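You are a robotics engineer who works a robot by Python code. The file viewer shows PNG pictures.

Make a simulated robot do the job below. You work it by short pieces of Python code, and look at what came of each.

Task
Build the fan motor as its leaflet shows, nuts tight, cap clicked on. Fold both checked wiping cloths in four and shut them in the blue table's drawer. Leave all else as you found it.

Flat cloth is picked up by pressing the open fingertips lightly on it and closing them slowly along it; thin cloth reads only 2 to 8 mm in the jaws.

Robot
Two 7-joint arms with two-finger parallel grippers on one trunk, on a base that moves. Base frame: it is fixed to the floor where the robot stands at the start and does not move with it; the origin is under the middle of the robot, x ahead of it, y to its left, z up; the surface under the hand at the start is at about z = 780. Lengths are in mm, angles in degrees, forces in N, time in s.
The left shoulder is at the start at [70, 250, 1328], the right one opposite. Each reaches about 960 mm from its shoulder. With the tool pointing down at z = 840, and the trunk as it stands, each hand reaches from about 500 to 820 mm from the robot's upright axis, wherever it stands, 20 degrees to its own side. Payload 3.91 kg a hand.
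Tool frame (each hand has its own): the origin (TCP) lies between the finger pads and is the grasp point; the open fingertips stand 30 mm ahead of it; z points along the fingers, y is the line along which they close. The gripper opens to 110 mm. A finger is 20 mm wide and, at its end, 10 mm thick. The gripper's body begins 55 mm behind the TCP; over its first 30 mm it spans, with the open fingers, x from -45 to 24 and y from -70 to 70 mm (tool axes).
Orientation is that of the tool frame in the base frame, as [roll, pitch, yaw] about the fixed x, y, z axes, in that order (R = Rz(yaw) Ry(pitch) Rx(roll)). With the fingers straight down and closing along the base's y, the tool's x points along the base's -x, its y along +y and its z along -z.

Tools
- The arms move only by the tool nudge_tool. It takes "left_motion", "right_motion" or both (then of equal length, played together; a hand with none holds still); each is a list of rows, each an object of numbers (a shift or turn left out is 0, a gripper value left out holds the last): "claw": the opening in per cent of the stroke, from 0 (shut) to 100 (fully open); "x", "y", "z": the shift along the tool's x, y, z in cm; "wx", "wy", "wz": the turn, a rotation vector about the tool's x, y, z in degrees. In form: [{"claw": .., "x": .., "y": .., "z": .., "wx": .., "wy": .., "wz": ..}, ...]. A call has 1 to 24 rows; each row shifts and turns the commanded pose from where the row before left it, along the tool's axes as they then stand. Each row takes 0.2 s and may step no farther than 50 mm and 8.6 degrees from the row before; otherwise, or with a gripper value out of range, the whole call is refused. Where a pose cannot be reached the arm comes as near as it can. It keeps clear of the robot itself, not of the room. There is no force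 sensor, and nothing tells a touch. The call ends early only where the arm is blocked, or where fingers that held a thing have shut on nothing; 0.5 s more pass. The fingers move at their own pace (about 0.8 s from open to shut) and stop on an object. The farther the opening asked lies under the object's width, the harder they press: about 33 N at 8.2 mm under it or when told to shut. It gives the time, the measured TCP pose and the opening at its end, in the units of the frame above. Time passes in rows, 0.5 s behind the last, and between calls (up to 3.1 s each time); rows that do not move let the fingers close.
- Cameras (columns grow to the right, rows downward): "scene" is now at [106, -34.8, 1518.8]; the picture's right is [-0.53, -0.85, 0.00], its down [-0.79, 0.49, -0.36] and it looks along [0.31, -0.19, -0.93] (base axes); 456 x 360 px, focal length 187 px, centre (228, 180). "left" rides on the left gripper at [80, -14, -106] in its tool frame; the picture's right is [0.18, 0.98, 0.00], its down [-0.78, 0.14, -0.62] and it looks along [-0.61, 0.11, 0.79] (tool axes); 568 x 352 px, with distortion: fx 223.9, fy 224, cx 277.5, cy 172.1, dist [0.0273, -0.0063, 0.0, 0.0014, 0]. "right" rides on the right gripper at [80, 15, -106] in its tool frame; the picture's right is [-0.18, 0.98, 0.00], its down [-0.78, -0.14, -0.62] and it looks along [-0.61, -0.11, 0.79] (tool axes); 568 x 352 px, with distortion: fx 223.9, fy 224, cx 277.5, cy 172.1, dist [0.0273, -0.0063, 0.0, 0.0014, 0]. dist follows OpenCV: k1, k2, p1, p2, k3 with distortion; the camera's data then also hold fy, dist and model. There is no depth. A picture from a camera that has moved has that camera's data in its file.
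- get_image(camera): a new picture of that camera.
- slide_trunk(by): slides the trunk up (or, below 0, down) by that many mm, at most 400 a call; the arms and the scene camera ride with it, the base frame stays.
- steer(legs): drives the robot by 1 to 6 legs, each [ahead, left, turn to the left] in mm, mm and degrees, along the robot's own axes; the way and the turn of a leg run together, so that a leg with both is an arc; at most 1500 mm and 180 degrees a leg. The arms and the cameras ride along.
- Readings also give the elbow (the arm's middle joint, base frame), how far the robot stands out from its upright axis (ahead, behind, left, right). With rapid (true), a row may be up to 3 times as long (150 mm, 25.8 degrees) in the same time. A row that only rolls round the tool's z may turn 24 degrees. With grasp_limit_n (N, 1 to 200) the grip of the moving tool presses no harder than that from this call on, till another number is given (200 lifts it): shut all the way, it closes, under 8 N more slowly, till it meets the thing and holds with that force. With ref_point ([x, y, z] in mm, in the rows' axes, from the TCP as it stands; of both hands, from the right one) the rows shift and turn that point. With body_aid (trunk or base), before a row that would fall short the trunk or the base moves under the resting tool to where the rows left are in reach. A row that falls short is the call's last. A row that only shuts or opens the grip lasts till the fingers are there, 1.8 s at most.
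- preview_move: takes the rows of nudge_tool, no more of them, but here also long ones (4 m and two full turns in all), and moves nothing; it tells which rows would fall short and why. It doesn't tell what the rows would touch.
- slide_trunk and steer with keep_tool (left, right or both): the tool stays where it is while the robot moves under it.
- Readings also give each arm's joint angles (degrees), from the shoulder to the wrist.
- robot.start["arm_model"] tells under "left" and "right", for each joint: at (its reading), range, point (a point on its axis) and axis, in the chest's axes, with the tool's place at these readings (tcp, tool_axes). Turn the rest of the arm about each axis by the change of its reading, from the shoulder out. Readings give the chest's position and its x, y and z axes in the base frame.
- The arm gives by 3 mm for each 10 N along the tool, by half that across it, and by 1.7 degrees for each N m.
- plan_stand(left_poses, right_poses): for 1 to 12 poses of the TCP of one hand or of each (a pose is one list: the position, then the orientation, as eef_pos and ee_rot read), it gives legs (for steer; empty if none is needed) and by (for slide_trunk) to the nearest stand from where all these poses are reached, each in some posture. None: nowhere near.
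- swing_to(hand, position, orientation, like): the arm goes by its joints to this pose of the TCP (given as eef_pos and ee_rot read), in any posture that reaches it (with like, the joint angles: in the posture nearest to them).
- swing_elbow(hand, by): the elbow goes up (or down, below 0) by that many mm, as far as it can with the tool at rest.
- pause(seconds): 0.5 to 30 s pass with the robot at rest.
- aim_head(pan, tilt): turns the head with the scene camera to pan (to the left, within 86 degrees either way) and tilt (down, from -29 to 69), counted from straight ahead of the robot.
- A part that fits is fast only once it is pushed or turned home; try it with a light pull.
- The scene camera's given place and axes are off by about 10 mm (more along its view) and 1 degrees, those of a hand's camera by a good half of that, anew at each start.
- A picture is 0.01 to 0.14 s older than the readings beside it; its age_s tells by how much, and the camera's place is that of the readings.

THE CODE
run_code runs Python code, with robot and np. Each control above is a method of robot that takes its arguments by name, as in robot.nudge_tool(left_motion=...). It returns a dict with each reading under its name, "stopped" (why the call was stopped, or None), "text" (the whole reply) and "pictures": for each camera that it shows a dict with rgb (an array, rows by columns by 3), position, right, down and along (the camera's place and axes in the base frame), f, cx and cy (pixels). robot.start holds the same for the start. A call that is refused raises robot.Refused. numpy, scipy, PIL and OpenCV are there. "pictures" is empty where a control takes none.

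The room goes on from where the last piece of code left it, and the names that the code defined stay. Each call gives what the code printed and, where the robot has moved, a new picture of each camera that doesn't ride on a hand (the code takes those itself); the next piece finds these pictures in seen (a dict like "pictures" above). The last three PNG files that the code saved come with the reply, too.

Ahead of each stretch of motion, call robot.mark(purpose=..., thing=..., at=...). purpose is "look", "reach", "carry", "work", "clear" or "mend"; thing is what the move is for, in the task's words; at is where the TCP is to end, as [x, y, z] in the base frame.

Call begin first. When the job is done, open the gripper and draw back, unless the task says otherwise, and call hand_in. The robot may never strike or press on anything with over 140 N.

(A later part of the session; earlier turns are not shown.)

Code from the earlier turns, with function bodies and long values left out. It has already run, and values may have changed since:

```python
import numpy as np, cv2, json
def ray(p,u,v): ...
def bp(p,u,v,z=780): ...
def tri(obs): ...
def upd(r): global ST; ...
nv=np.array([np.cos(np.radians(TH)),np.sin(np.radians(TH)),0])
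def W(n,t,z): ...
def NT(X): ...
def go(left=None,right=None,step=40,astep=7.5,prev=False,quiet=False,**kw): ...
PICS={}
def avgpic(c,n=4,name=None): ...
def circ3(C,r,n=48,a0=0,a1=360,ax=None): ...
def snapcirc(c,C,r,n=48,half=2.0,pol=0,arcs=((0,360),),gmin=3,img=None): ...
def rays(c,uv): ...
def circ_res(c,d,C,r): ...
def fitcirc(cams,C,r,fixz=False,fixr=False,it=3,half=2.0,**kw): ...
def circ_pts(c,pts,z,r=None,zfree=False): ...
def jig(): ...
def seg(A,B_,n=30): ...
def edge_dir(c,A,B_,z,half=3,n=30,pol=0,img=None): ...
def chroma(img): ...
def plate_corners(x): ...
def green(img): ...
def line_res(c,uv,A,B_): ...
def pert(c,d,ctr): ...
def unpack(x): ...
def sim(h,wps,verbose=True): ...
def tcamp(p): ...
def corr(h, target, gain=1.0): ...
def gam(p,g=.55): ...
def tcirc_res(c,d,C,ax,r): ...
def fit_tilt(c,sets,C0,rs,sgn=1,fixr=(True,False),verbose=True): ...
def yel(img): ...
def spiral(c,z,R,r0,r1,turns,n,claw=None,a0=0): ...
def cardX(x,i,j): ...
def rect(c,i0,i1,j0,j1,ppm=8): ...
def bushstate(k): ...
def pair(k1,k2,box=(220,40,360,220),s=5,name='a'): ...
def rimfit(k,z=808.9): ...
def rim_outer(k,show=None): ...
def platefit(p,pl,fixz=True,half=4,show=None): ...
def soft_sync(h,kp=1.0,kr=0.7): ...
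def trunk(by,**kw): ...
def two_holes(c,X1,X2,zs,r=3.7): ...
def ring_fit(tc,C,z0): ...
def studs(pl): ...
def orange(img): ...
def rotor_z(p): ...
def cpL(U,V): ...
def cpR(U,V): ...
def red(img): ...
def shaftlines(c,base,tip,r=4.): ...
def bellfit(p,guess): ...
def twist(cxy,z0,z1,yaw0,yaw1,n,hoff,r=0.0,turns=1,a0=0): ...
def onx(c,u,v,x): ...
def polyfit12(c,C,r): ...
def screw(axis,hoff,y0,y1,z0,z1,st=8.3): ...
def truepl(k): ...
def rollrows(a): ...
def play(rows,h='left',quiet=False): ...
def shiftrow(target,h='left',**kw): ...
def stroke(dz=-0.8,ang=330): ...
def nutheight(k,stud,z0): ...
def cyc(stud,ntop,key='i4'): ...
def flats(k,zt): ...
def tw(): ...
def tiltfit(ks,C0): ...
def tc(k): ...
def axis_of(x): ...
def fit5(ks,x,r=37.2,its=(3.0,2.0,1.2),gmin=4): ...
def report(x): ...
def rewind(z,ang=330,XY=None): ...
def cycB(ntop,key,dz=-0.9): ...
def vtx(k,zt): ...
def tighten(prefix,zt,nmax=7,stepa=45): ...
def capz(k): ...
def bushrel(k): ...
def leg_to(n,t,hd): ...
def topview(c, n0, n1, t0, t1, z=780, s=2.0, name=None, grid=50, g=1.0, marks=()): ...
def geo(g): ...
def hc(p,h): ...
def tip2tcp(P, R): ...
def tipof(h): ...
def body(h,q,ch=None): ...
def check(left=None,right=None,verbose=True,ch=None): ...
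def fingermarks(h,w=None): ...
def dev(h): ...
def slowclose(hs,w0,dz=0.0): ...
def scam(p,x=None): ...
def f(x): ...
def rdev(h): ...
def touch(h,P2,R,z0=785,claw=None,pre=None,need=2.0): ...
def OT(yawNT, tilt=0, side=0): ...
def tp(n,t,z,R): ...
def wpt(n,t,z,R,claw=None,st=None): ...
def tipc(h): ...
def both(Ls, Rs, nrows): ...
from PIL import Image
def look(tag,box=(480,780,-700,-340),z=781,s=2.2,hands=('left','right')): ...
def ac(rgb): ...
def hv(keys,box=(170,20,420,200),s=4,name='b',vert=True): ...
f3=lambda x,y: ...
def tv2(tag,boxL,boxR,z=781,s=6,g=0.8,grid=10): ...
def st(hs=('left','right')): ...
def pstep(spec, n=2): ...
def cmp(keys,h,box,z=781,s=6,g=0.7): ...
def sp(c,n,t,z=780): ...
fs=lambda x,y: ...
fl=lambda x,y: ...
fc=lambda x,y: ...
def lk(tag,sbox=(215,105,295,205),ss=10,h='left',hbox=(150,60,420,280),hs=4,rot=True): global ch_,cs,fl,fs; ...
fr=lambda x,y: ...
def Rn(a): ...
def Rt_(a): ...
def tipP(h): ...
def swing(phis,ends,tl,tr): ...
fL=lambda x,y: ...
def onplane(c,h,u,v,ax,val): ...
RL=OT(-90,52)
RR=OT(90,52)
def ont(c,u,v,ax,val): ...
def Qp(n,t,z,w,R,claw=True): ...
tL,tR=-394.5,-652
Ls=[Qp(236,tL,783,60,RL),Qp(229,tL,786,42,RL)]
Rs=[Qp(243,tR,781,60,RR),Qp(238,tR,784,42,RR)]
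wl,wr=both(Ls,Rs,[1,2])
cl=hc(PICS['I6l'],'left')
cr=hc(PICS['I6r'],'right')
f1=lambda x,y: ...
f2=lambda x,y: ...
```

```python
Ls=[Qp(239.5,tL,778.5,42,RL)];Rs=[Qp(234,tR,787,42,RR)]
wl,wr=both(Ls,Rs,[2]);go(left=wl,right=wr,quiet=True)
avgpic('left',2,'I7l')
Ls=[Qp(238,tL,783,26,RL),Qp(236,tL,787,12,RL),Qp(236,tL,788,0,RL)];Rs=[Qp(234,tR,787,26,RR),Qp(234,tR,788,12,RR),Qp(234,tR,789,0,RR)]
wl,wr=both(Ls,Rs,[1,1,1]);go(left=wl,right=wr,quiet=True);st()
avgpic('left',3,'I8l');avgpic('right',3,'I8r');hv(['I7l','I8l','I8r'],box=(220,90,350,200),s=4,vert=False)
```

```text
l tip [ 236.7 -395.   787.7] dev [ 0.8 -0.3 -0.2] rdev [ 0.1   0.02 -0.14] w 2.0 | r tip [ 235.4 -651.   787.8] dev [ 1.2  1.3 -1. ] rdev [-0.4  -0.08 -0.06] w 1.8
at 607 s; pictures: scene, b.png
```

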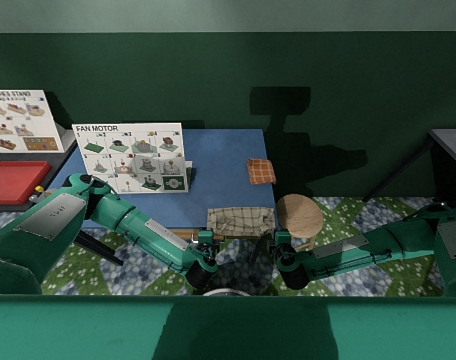

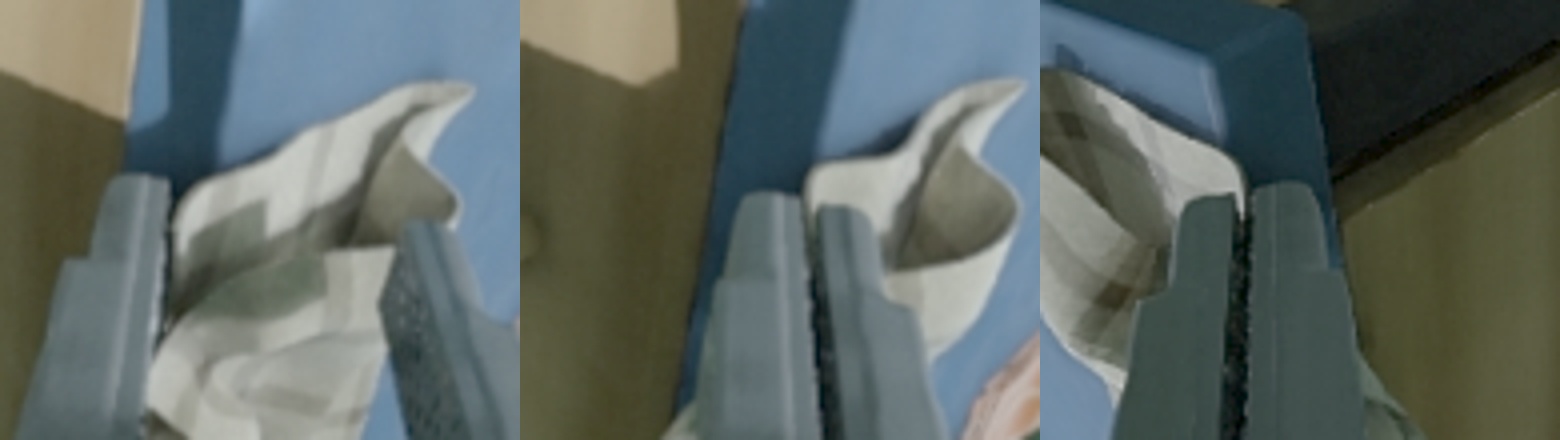

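```python
Ls=[(245,-398,830,OT(-90,46)),(280,-418,930,OT(-90,32)),(300,-436,1030,OT(-90,20)),(300,-440,1085,OT(-90,15))]
Rs=[(245,-652,830,OT(90,46)),(280,-670,930,OT(90,32)),(300,-686,1030,OT(90,20)),(300,-690,1085,OT(90,15))]
wl,wr=both(Ls,Rs,[2,4,4,3]);check(wl,wr);r=go(left=wl,right=wr,prev=True)
if 'every row' in r['text']:
    robot.mark(purpose='carry',thing='beige checked cloth: hang it flat between both hands',at=list(map(float,wr[-1][0])))
    go(left=wl,right=wr,astep=8.5);st()
```

```text
{'left': {'q': [89, 23, -86, 118, 76, -95, 4], 'err': np.float64(0.0), 'card': 204, 'over_table': 30}, 'right': {'q': [99, 58, -97, 130, 80, -83, -17], 'err': np.float64(0.0), 'card': 394, 'over_table': 31}} arms 140
13 rows: every row is in reach
left pos [ 400.1 -347.4 1114.2] NT [ 294.2 -440.7 1114.2] rpy [165.1, -0.1, 105.5] w 2.0 | meas-cmd [ 2.3 -0.1 -0.4] [0.1 0.1 0.2] q [89.7, 23.2, -86.3, 118.8, 76.4, -94.8, 4.9] elb [267.0, -0.1, 1277.9]
right pos [ 466.4 -586.6 1114.2] NT [ 295.1 -688.9 1114.2] rpy [-165.2, 0.1, -74.5] w 1.8 | meas-cmd [ 2.6  1.9 -0.4] [0.  0.2 0.2] q [101.1, 57.0, -98.8, 130.1, 80.5, -82.0, -16.4] elb [379.0, -968.0, 1320.9]
l tip [ 302.1 -440.6 1084.6] dev [ 2.3 -0.1 -0.4] rdev [ 0.1   0.15 -0.17] w 2.0 | r tip [ 302.9 -688.8 1084.6] dev [ 2.6  1.9 -0.4] rdev [-0.2  -0.15 -0.17] w 1.8
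at 610 s; pictures: scene
```

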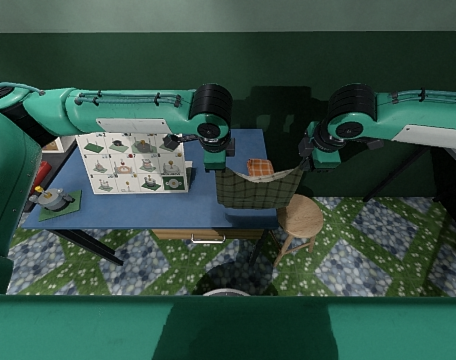

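```python
lk('J1',sbox=(205,135,315,235),ss=10,h='right',hbox=(130,0,440,230),hs=3,rot=False)
p=avgpic('left',3,'J1l');cl=hc(p,'left');Image.fromarray(gam(p)['rgb']).crop((130,0,440,230)).resize((930,690),Image.BICUBIC).save('c.png')
```

```text
at 612 s; pictures: b.png, a.png, c.png
```

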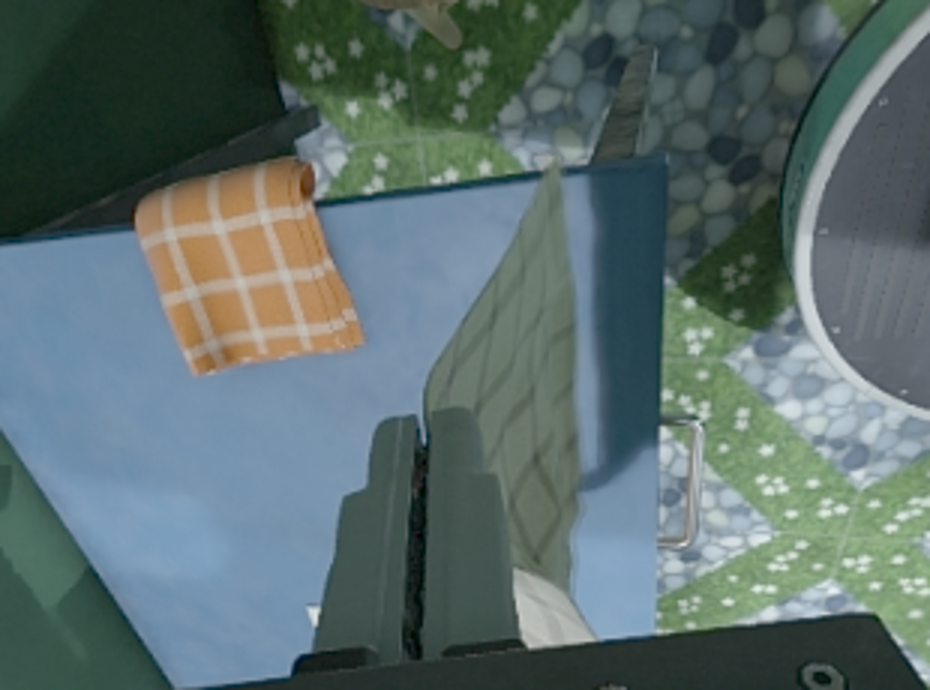

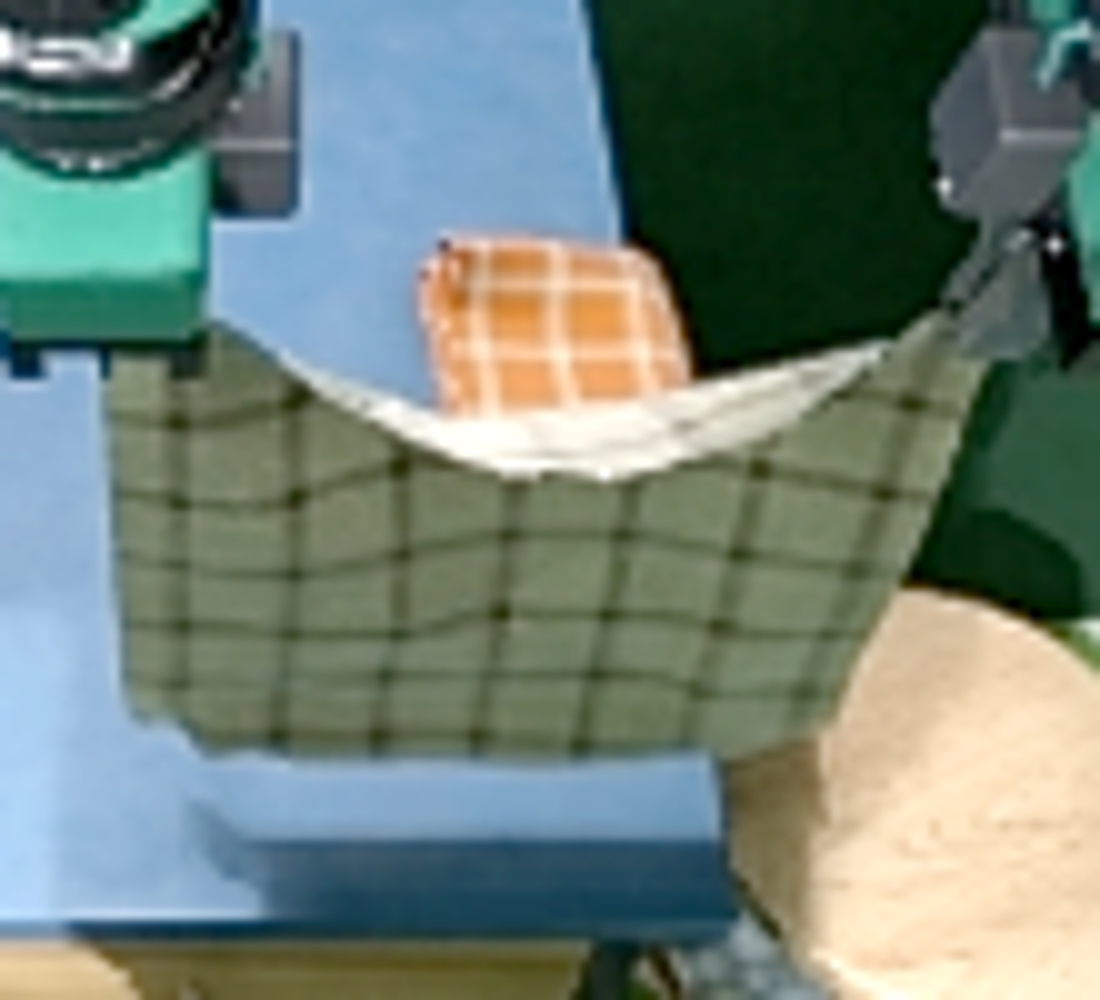

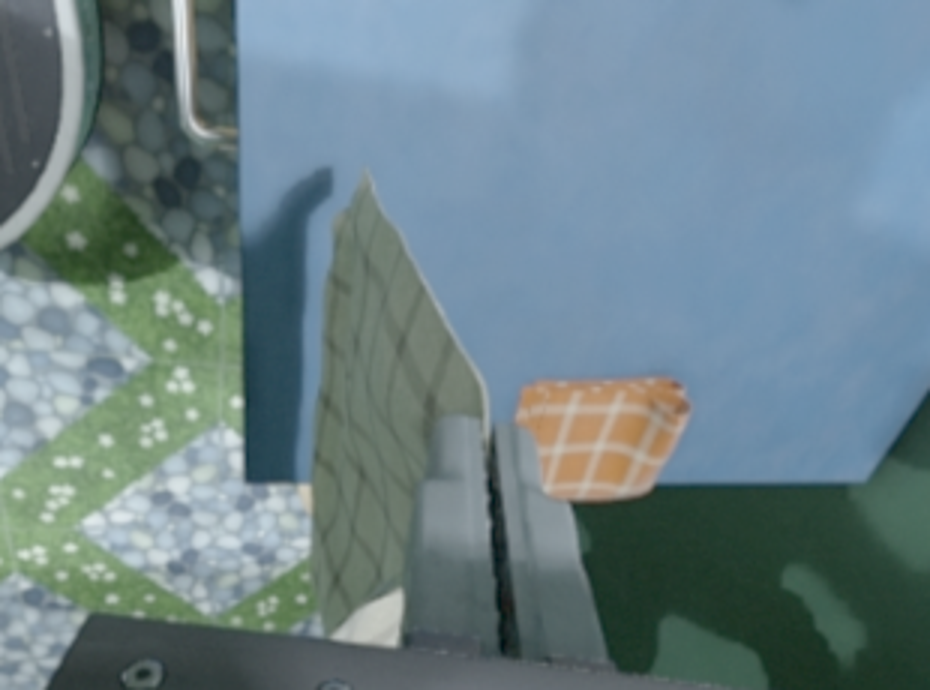

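```python
tL,tR=-437,-692
Ls=[(274,tL,1062,OT(-90,14)),(266,tL,1036,OT(-90,11)),(305,tL,992,OT(-90,8)),(380,tL,932,OT(-90,4)),(448,tL,878,OT(-90,2))]
Rs=[(274,tR,1062,OT(90,14)),(266,tR,1036,OT(90,11)),(305,tR,992,OT(90,8)),(380,tR,932,OT(90,4)),(448,tR,878,OT(90,2))]
wl,wr=both(Ls,Rs,[3,2,3,5,5]);check(wl,wr);r=go(left=wl,right=wr,prev=True)
if 'every row' in r['text']:
    robot.mark(purpose='work',thing='beige checked cloth: lay it flat for the first fold',at=list(map(float,wr[-1][0])))
    go(left=wl,right=wr,astep=8.5);st()
    look('J2',box=(220,620,-760,-380))
```

```text
{'left': {'q': [74, 15, -94, 77, 75, -78, -26], 'err': np.float64(0.0), 'card': 105, 'over_table': 169}, 'right': {'q': [82, 39, -105, 87, 83, -68, -40], 'err': np.float64(0.0), 'card': 361, 'over_table': 169}} arms 142
18 rows: every row is in reach
left pos [ 547.8 -303.4  907.7] NT [ 448.3 -437.2  907.7] rpy [177.9, 0.0, 105.3] w 2.0 | meas-cmd [ 1.4  0.2 -0.9] [ 0.  -0.1 -0. ] q [74.0, 15.8, -92.8, 77.6, 74.2, -78.7, -26.1] elb [280.2, -47.0, 1171.1]
right pos [ 615.1 -547.7  907.6] NT [ 448.8 -690.6  907.6] rpy [-178.0, 0.1, -74.5] w 1.8 | meas-cmd [ 1.4  1.8 -1. ] [0.1 0.  0.2] q [81.7, 38.8, -104.3, 87.3, 82.3, -68.8, -39.3] elb [442.1, -858.1, 1227.0]
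l tip [ 449.4 -437.2  877.1] dev [ 1.4  0.2 -0.9] rdev [-0.1 -0.   0. ] w 2.0 | r tip [ 449.8 -690.5  877. ] dev [ 1.4  1.8 -1. ] rdev [-0.   -0.11 -0.2 ] w 1.8
at 617 s; pictures: scene, a.png, b.png
```

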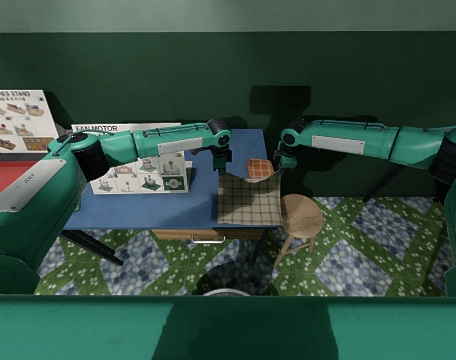

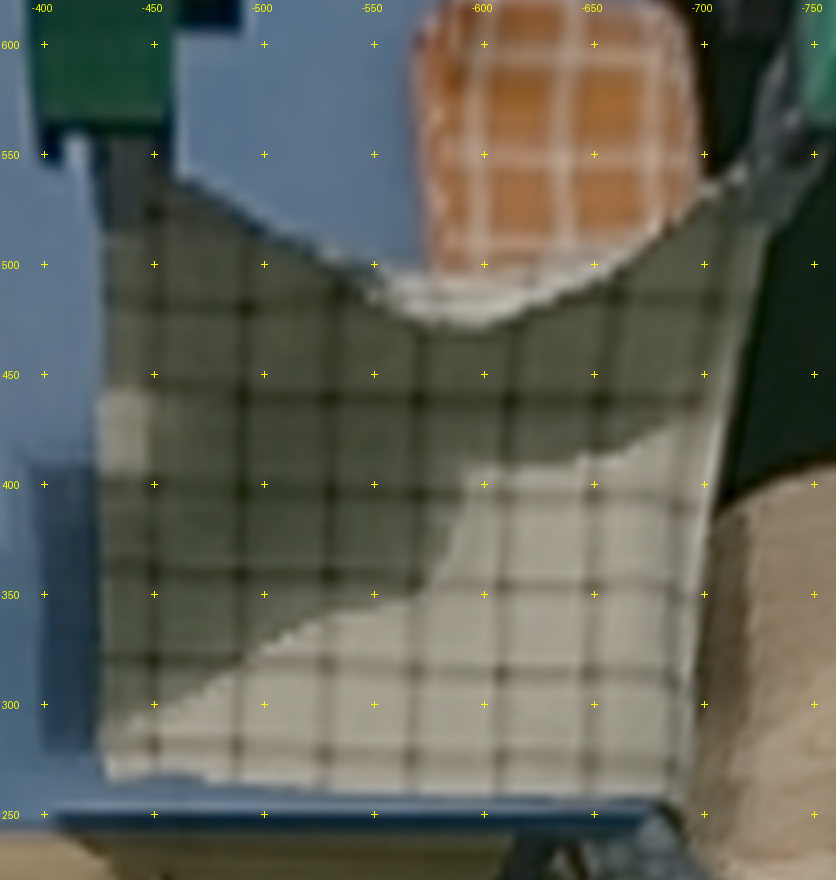

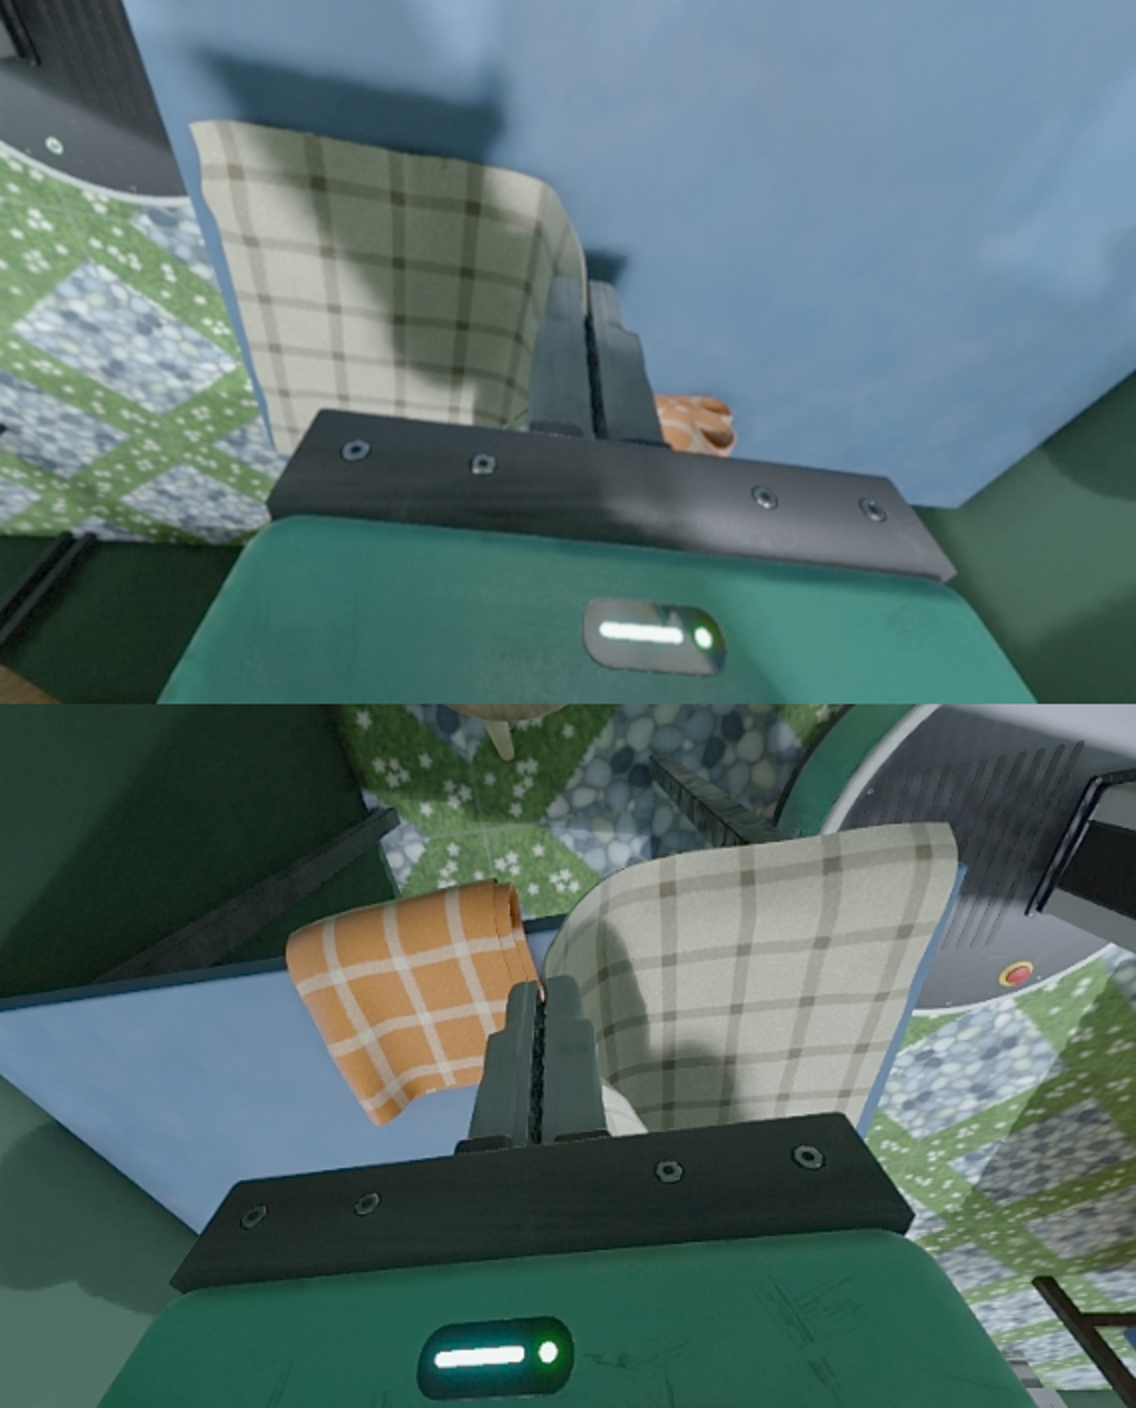

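```python
robot.mark(purpose='work',thing='beige checked cloth: first fold',at=list(map(float,tp(276,-694,793,OT(88,40)))))
wl,wr=both([(425,-431,882,OT(-91,8))],[(420,-699,882,OT(89,8))],[3]);go(left=wl,right=wr,quiet=True);st()
look('J3',box=(220,620,-760,-380))
```

```text
l tip [ 426.3 -431.3  881.2] dev [ 1.4  0.1 -0.8] rdev [ 0.3  -0.04  0.  ] w 2.0 | r tip [ 422.5 -698.2  881.1] dev [ 2.4  1.4 -0.9] rdev [-0.5  -0.09 -0.18] w 1.8
at 618 s; pictures: scene, a.png, b.png
```

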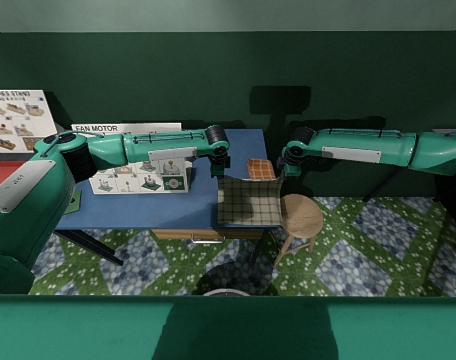

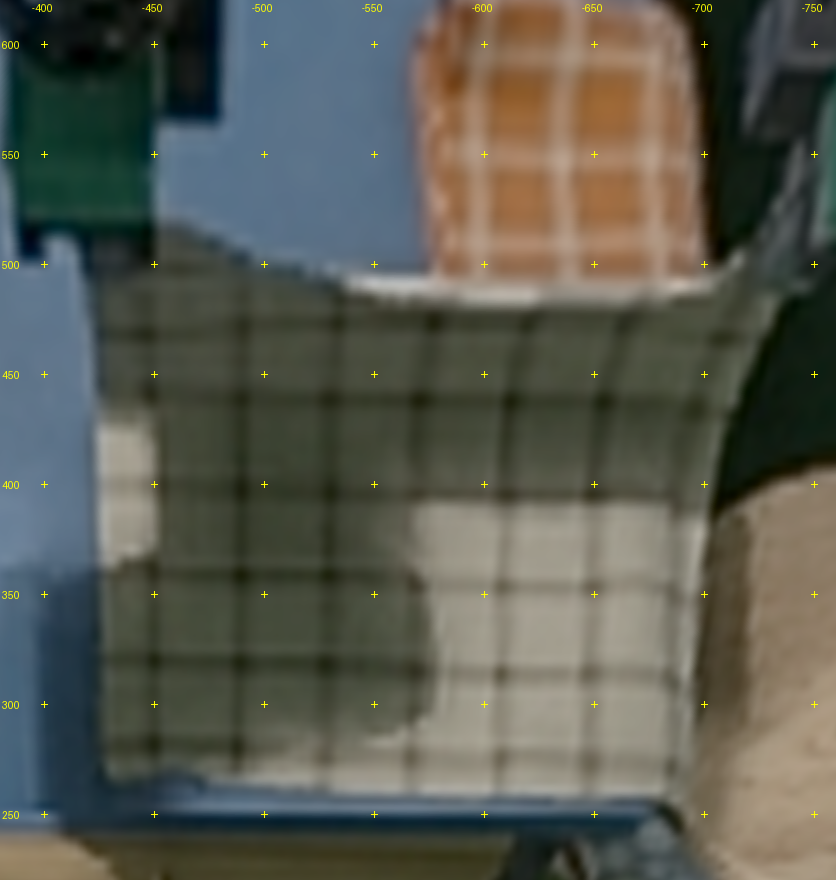

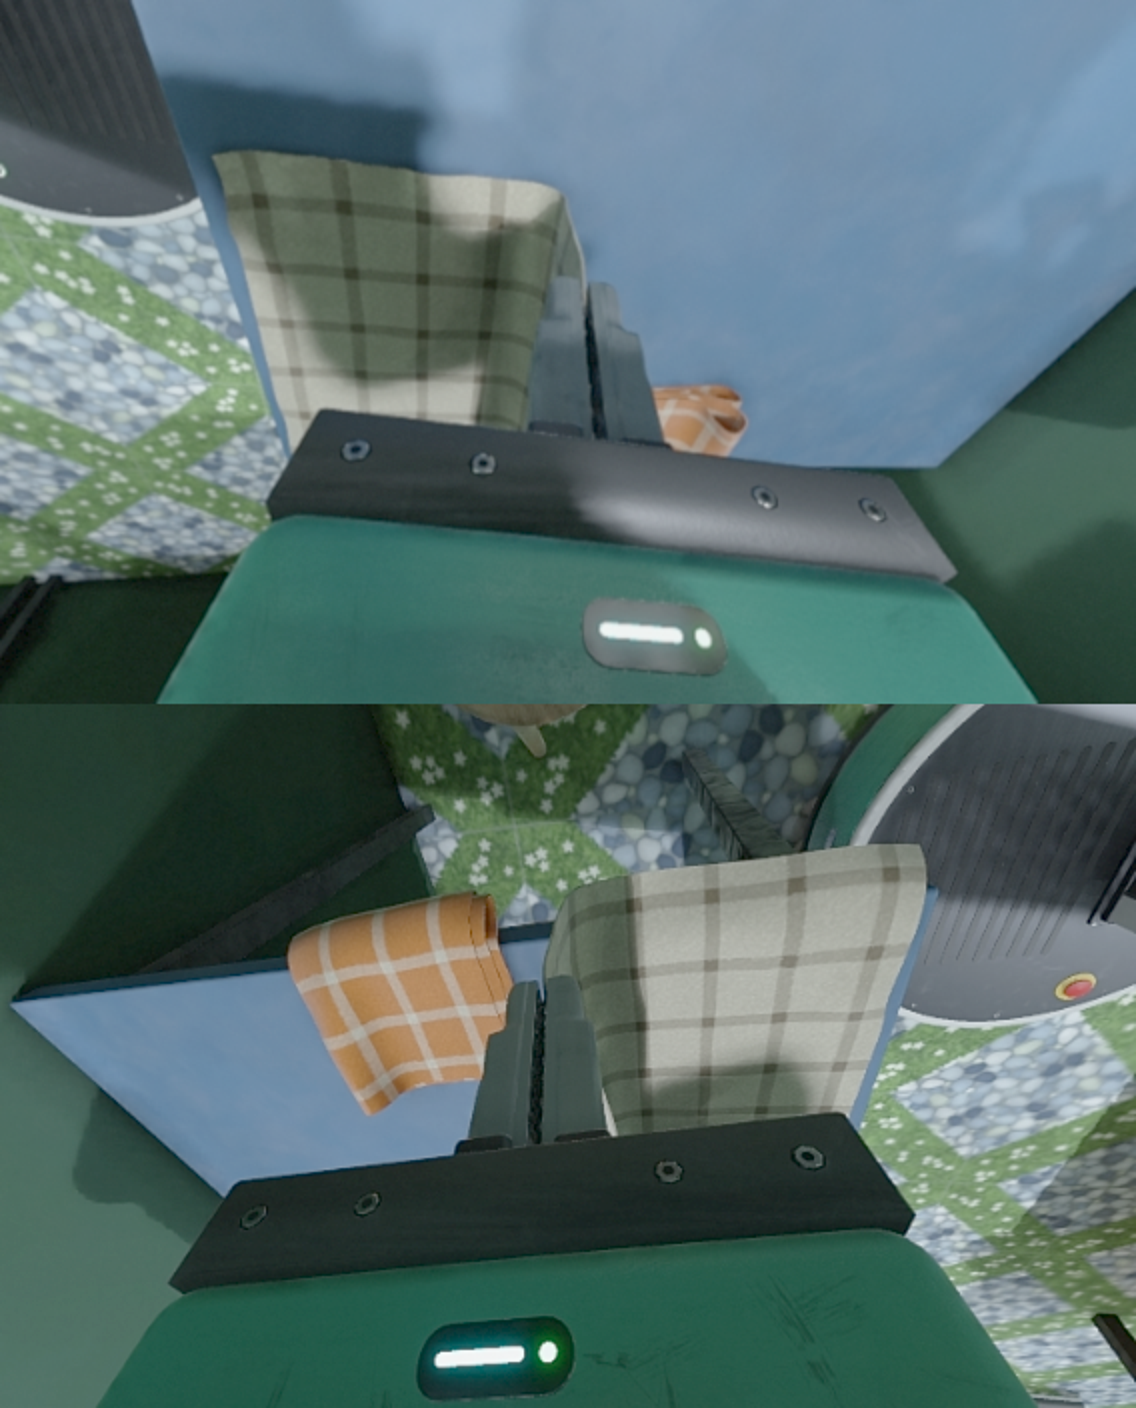

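```python
Ls=[(385,-430,880,OT(-92,16)),(345,-429,860,OT(-92,26)),(313,-429,824,OT(-92,35))]
Rs=[(375,-699,880,OT(88,16)),(332,-698,860,OT(88,26)),(298,-698,824,OT(88,35))]
wl,wr=both(Ls,Rs,[2,3,3]);check(wl,wr);go(left=wl,right=wr,quiet=True,astep=8.5);st()
look('J4',box=(220,520,-760,-380))
```

```text
{'left': {'q': [64, 22, -108, 112, 22, -83, 13], 'err': np.float64(0.0), 'card': 141, 'over_table': 71}, 'right': {'q': [65, 55, -112, 124, 13, -65, 9], 'err': np.float64(0.0), 'card': 382, 'over_table': 71}} arms 159
l tip [ 313.8 -438.9  822.9] dev [ 1.2 -0.2 -0.9] rdev [0.18 0.01 0.08] w 2.0 | r tip [ 299.7 -697.5  822.9] dev [ 1.6  1.  -1. ] rdev [-0.28  0.1  -0.12] w 1.8
at 620 s; pictures: scene, a.png, b.png
```

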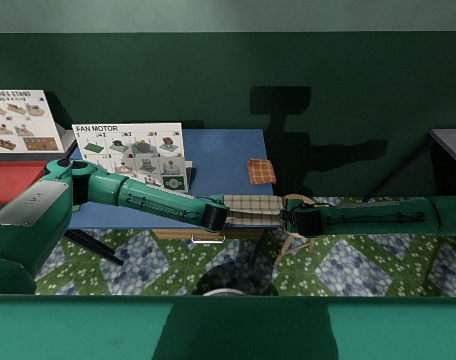

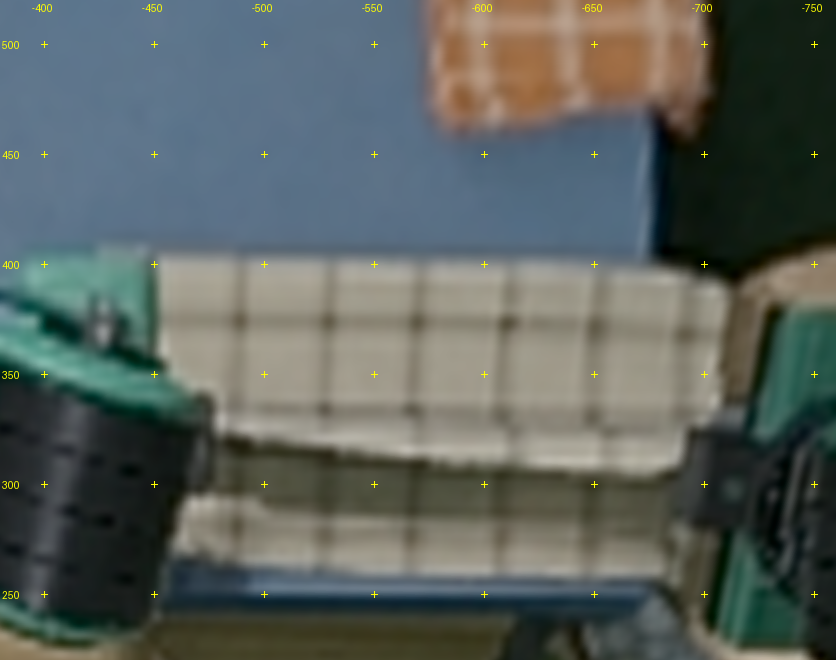

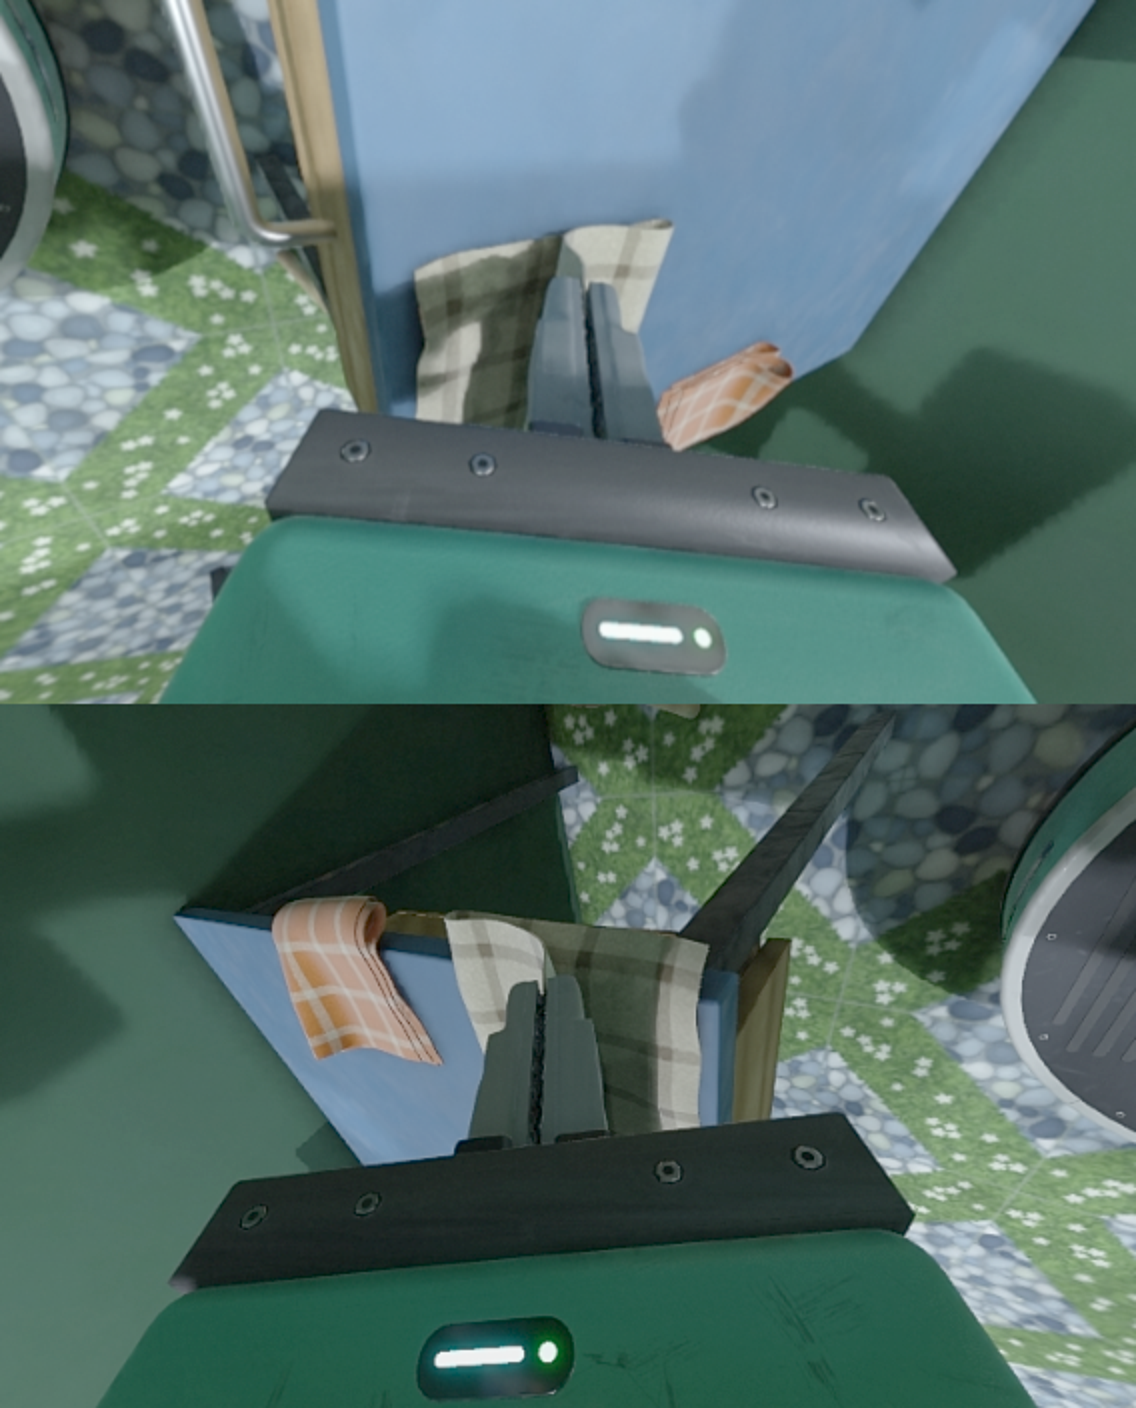

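```python
cl=hc(PICS['J4l'],'left');cr=hc(PICS['J4r'],'right')
print(NT(bp(cl,415/2,270/2,781)),NT(bp(cr,708/2,241/2,776)),NT(bp(cr,700/2,275/2,781)))
RL=OT(-92,40);RR=OT(88,40)
wl,wr=both([(290,-430,793,RL)],[(276,-698,792,RR)],[3]);go(left=wl,right=wr,quiet=True);st()
robot.mark(purpose='clear',thing='beige checked cloth',at=list(map(float,tp(260,-760,850,RR))))
upd(robot.nudge_tool(left_motion=[{'claw':13}],right_motion=[{'claw':13}]))
Ls=[(274,-430,805,RL),(252,-424,828,RL),(225,-385,870,OT(-88,35))];Rs=[(261,-699,803,RR),(243,-706,826,RR),(262,-760,850,OT(75,25,25))]
wl,wr=both(Ls,Rs,[2,1,4]);check(wl,wr);go(left=wl,right=wr,astep=8.5)
look('J5',box=(200,500,-760,-380))
```

```text
[ 268.7 -427.8  781. ] [ 259.  -699.4  776. ] [ 260.1 -688.   781. ]
l tip [ 291.4 -440.2  791.7] dev [ 2.  -0.4 -0.9] rdev [0.28 0.06 0.27] w 2.0 | r tip [ 277.3 -706.3  791.1] dev [ 1.3  1.4 -0.6] rdev [-0.19 -0.02 -0.16] w 1.8
{'left': {'q': [64, 28, -110, 130, 18, -94, 22], 'err': np.float64(0.0), 'card': 188, 'over_table': 37}, 'right': {'q': [74, 76, -117, 123, 39, -25, 3], 'err': np.float64(0.0), 'card': 422, 'over_table': 36}} arms 159
left pos [ 303.6 -316.4  893.6] NT [ 209.4 -385.3  893.6] rpy [145.2, 1.2, 106.9] w 14.0 | meas-cmd [ 1.9  0.2 -1.5] [-0.1  0.2 -0. ] q [63.5, 28.6, -110.1, 130.4, 17.8, -94.3, 22.0] elb [203.9, 20.0, 1113.0]
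right pos [ 446.4 -677.6  875.1] NT [ 251.8 -771.4  875.1] rpy [-162.6, 30.3, -90.5] w 14.8 | meas-cmd [ 2.5  1.  -0. ] [-0.2  0.2  0.1] q [72.1, 76.0, -115.3, 123.2, 40.2, -25.9, 2.3] elb [273.9, -1057.9, 1235.9]
at 625 s; pictures: scene, a.png, b.png
```

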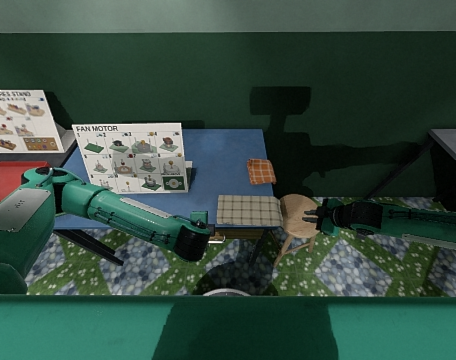

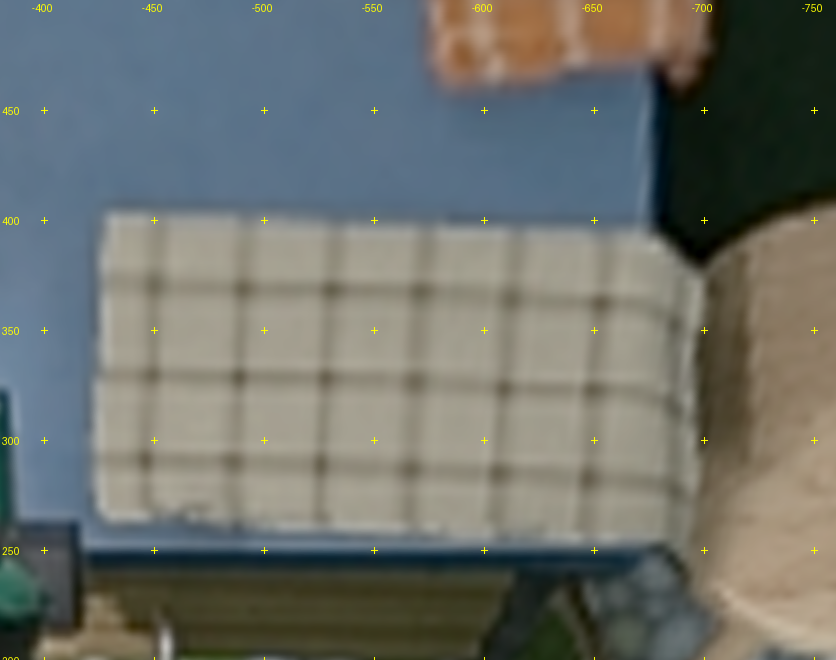

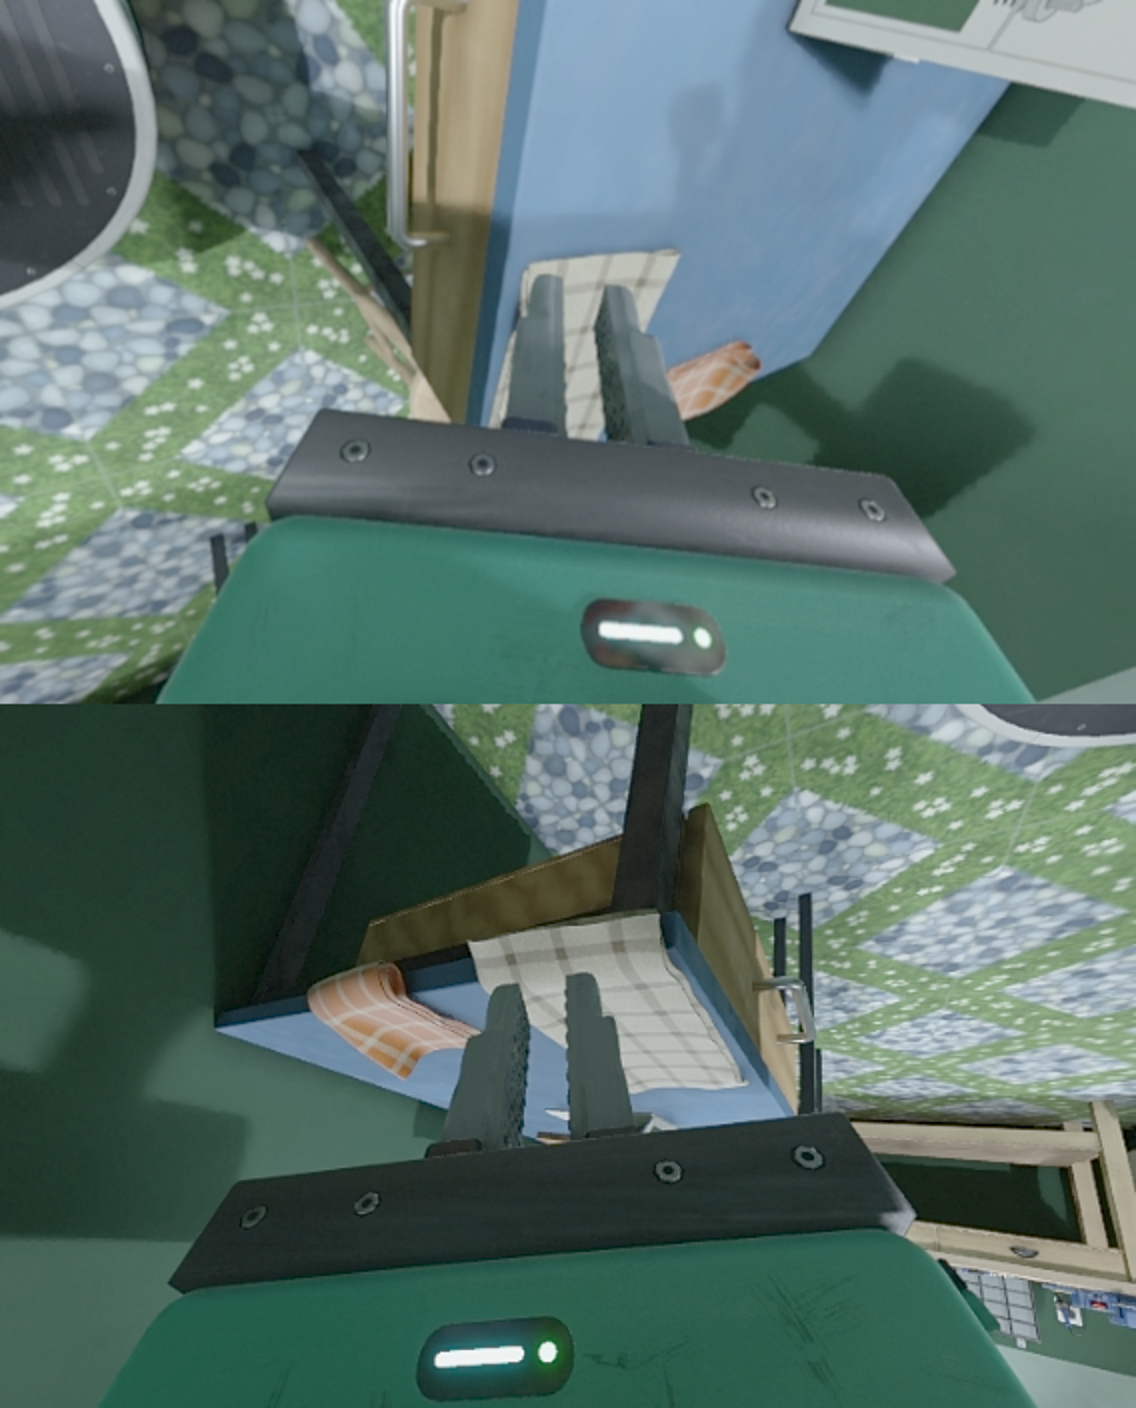

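```python
def tri_line(obs):
    # a line along t seen in several pictures: obs = (cam,[pixels]); solve for (n,z)
    A=[];b=[]
    for c,pxs in obs:
        o=np.array([c['position']@nv,c['position'][2]])
        for u,v in pxs:
            d=ray(c,u,v);d=np.array([d@nv,d[2]]);d/=np.linalg.norm(d);m=np.array([-d[1],d[0]]);A.append(m);b.append(m@o)
    x=np.linalg.lstsq(np.array(A),np.array(b),rcond=None)[0];return x.round(1),(np.array(A)@x-b).round(1)
h2=lambda L:[(x/2-.25,y/2-.25) for x,y in L]
c5=hc(PICS['J5l'],'left');c4=hc(PICS['J4l'],'left');c6=hc(PICS['I4l'],'left');cs=scam(PICS['I4s'])
f1=lambda x,y:(130+x/3-.33,10+y/3-.33)
print('bar',tri_line([(c5,h2([(395,60),(397,200)])),(c4,h2([(188,40),(240,200)])),(c6,[f1(213,50),f1(221,330)]),(cs,[sp(cs,191,-345),sp(cs,190,-430)])]))
print('right foot',[(NT(X),r) for X,r in[tri([(c5,440/2,237/2),(c4,332/2,229/2),(c6,*f1(295,365))])]])
print('left foot',ont(c5,460/2,3/2,2,690))
print('front lower edge',tri_line([(c5,h2([(413,100),(411,300)])),(c4,h2([(268,20),(330,310)])),(c6,[f1(184,20),f1(200,300)])]))
cr=hc(PICS['J5r'],'right');cs5=scam(PICS['J5s'])
for a,b in(((254,-694),(661,912)),((380,-700),(468,942))):
    X,r=tri([(cs5,*sp(cs5,*a,782)),(cr,b[0]/2,(b[1]-704)/2)]);print(NT(X),r)
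```

```text
bar (array([223.1, 688.4]), array([ 0. , -0.3, -0.2, -1.2, -0.8, -0.5,  0.9,  2. ]))
right foot [(array([ 257. , -450.1,  690.9]), [array([2.4, 0.3]), array([-2.1,  0.6]), array([-1.2, -0.6])])]
left foot [ 257.9 -314.1  690. ]
front lower edge (array([258.9, 624.9]), array([ 1.2,  0.6, -0.2, -0.8, -0.2, -0.7]))
[ 255.8 -696.6  771.8] [array([-0. ,  0.6]), array([-2.2,  1.2])]
[ 387.3 -703.7  766.4] [array([-0.2,  0.4]), array([-1.4,  0.6])]
at 625 s; pictures: none, as the robot has not moved
```

```python
RG=OT(-2,0,70);RH=OT(-90,45)
Rs=[(300,-765,815,OT(35,12,52),40),Qp(322,-725,766,44,RG),Qp(323,-700,757,44,RG),Qp(323,-682,754,44,RG)]
Ls=[(200,-383,815,OT(-90,40),30),(185,-382,760,RH,34),(185,-382,745,RH),(185,-382,738,RH)]
wl,wr=both(Ls,Rs,[5,5,2,2]);check(wl,wr);r=go(left=wl,right=wr,astep=8.5,prev=True)
```

```text
{'left': {'q': [51, 23, -124, 115, -8, -93, 31], 'err': np.float64(0.0), 'card': 228, 'over_table': -33}, 'right': {'q': [46, 51, -91, 74, 163, -54, -34], 'err': np.float64(0.1), 'card': 393, 'over_table': -47}} arms 300
24 rows: every row is in reach
at 625 s; pictures: scene
```

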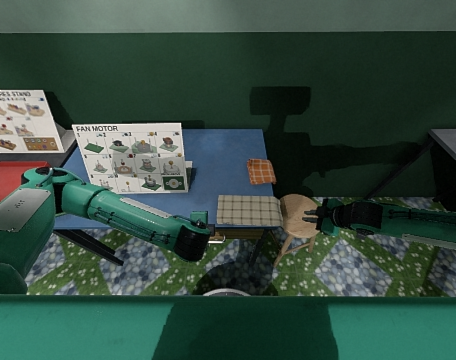

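```python
X,r=tri([(scam(PICS['sc13']),310,242.5),(scam(PICS['I4s']),299,215.5)]);print('stool seat',NT(X),r)
if X[2]<640:
    robot.mark(purpose='reach',thing='beige checked cloth: overhanging end, both layers',at=list(map(float,tp(323,-682,783,RG))))
    go(left=wl,right=wr,astep=8.5);st()
    p=avgpic('right',2,'J6r');Image.fromarray(gam(p)['rgb']).crop((170,20,390,240)).resize((880,880),Image.BICUBIC).rotate(90).save('b.png')
    p=avgpic('left',2,'J6l');Image.fromarray(gam(p)['rgb']).resize((1136,704),Image.BICUBIC).save('c.png')
```

```text
stool seat [ 454.6 -904.7  460.4] [array([-0.4,  0.1]), array([ 0.3, -0.1])]
left pos [ 260.4 -325.6  758.5] NT [ 165.3 -382.8  758.5] rpy [135.2, -0.1, 105.3] w 34.0 | meas-cmd [ 2.  -0.2 -1.1] [0.  0.2 0. ] q [50.9, 23.0, -124.6, 115.1, -7.8, -92.7, 31.6] elb [177.9, -22.0, 1035.2]
right pos [ 499.7 -591.6  784.3] NT [ 325.9 -702.5  784.3] rpy [110.0, -1.8, -165.2] w 43.8 | meas-cmd [ 1.8  1.3 -0.9] [ 0.  -0.1  0.2] q [31.8, 48.8, -65.8, 73.8, 143.5, -58.9, -22.7] elb [295.1, -954.0, 1049.1]
l tip [ 186.8 -382.7  736.8] dev [ 2.  -0.2 -1.1] rdev [0.2  0.07 0.07] w 34.0 | r tip [ 335.2 -673.8  773.5] dev [ 1.8  1.3 -0.9] rdev [-0.01  0.15 -0.14] w 43.8
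at 630 s; pictures: scene, b.png, c.png
```

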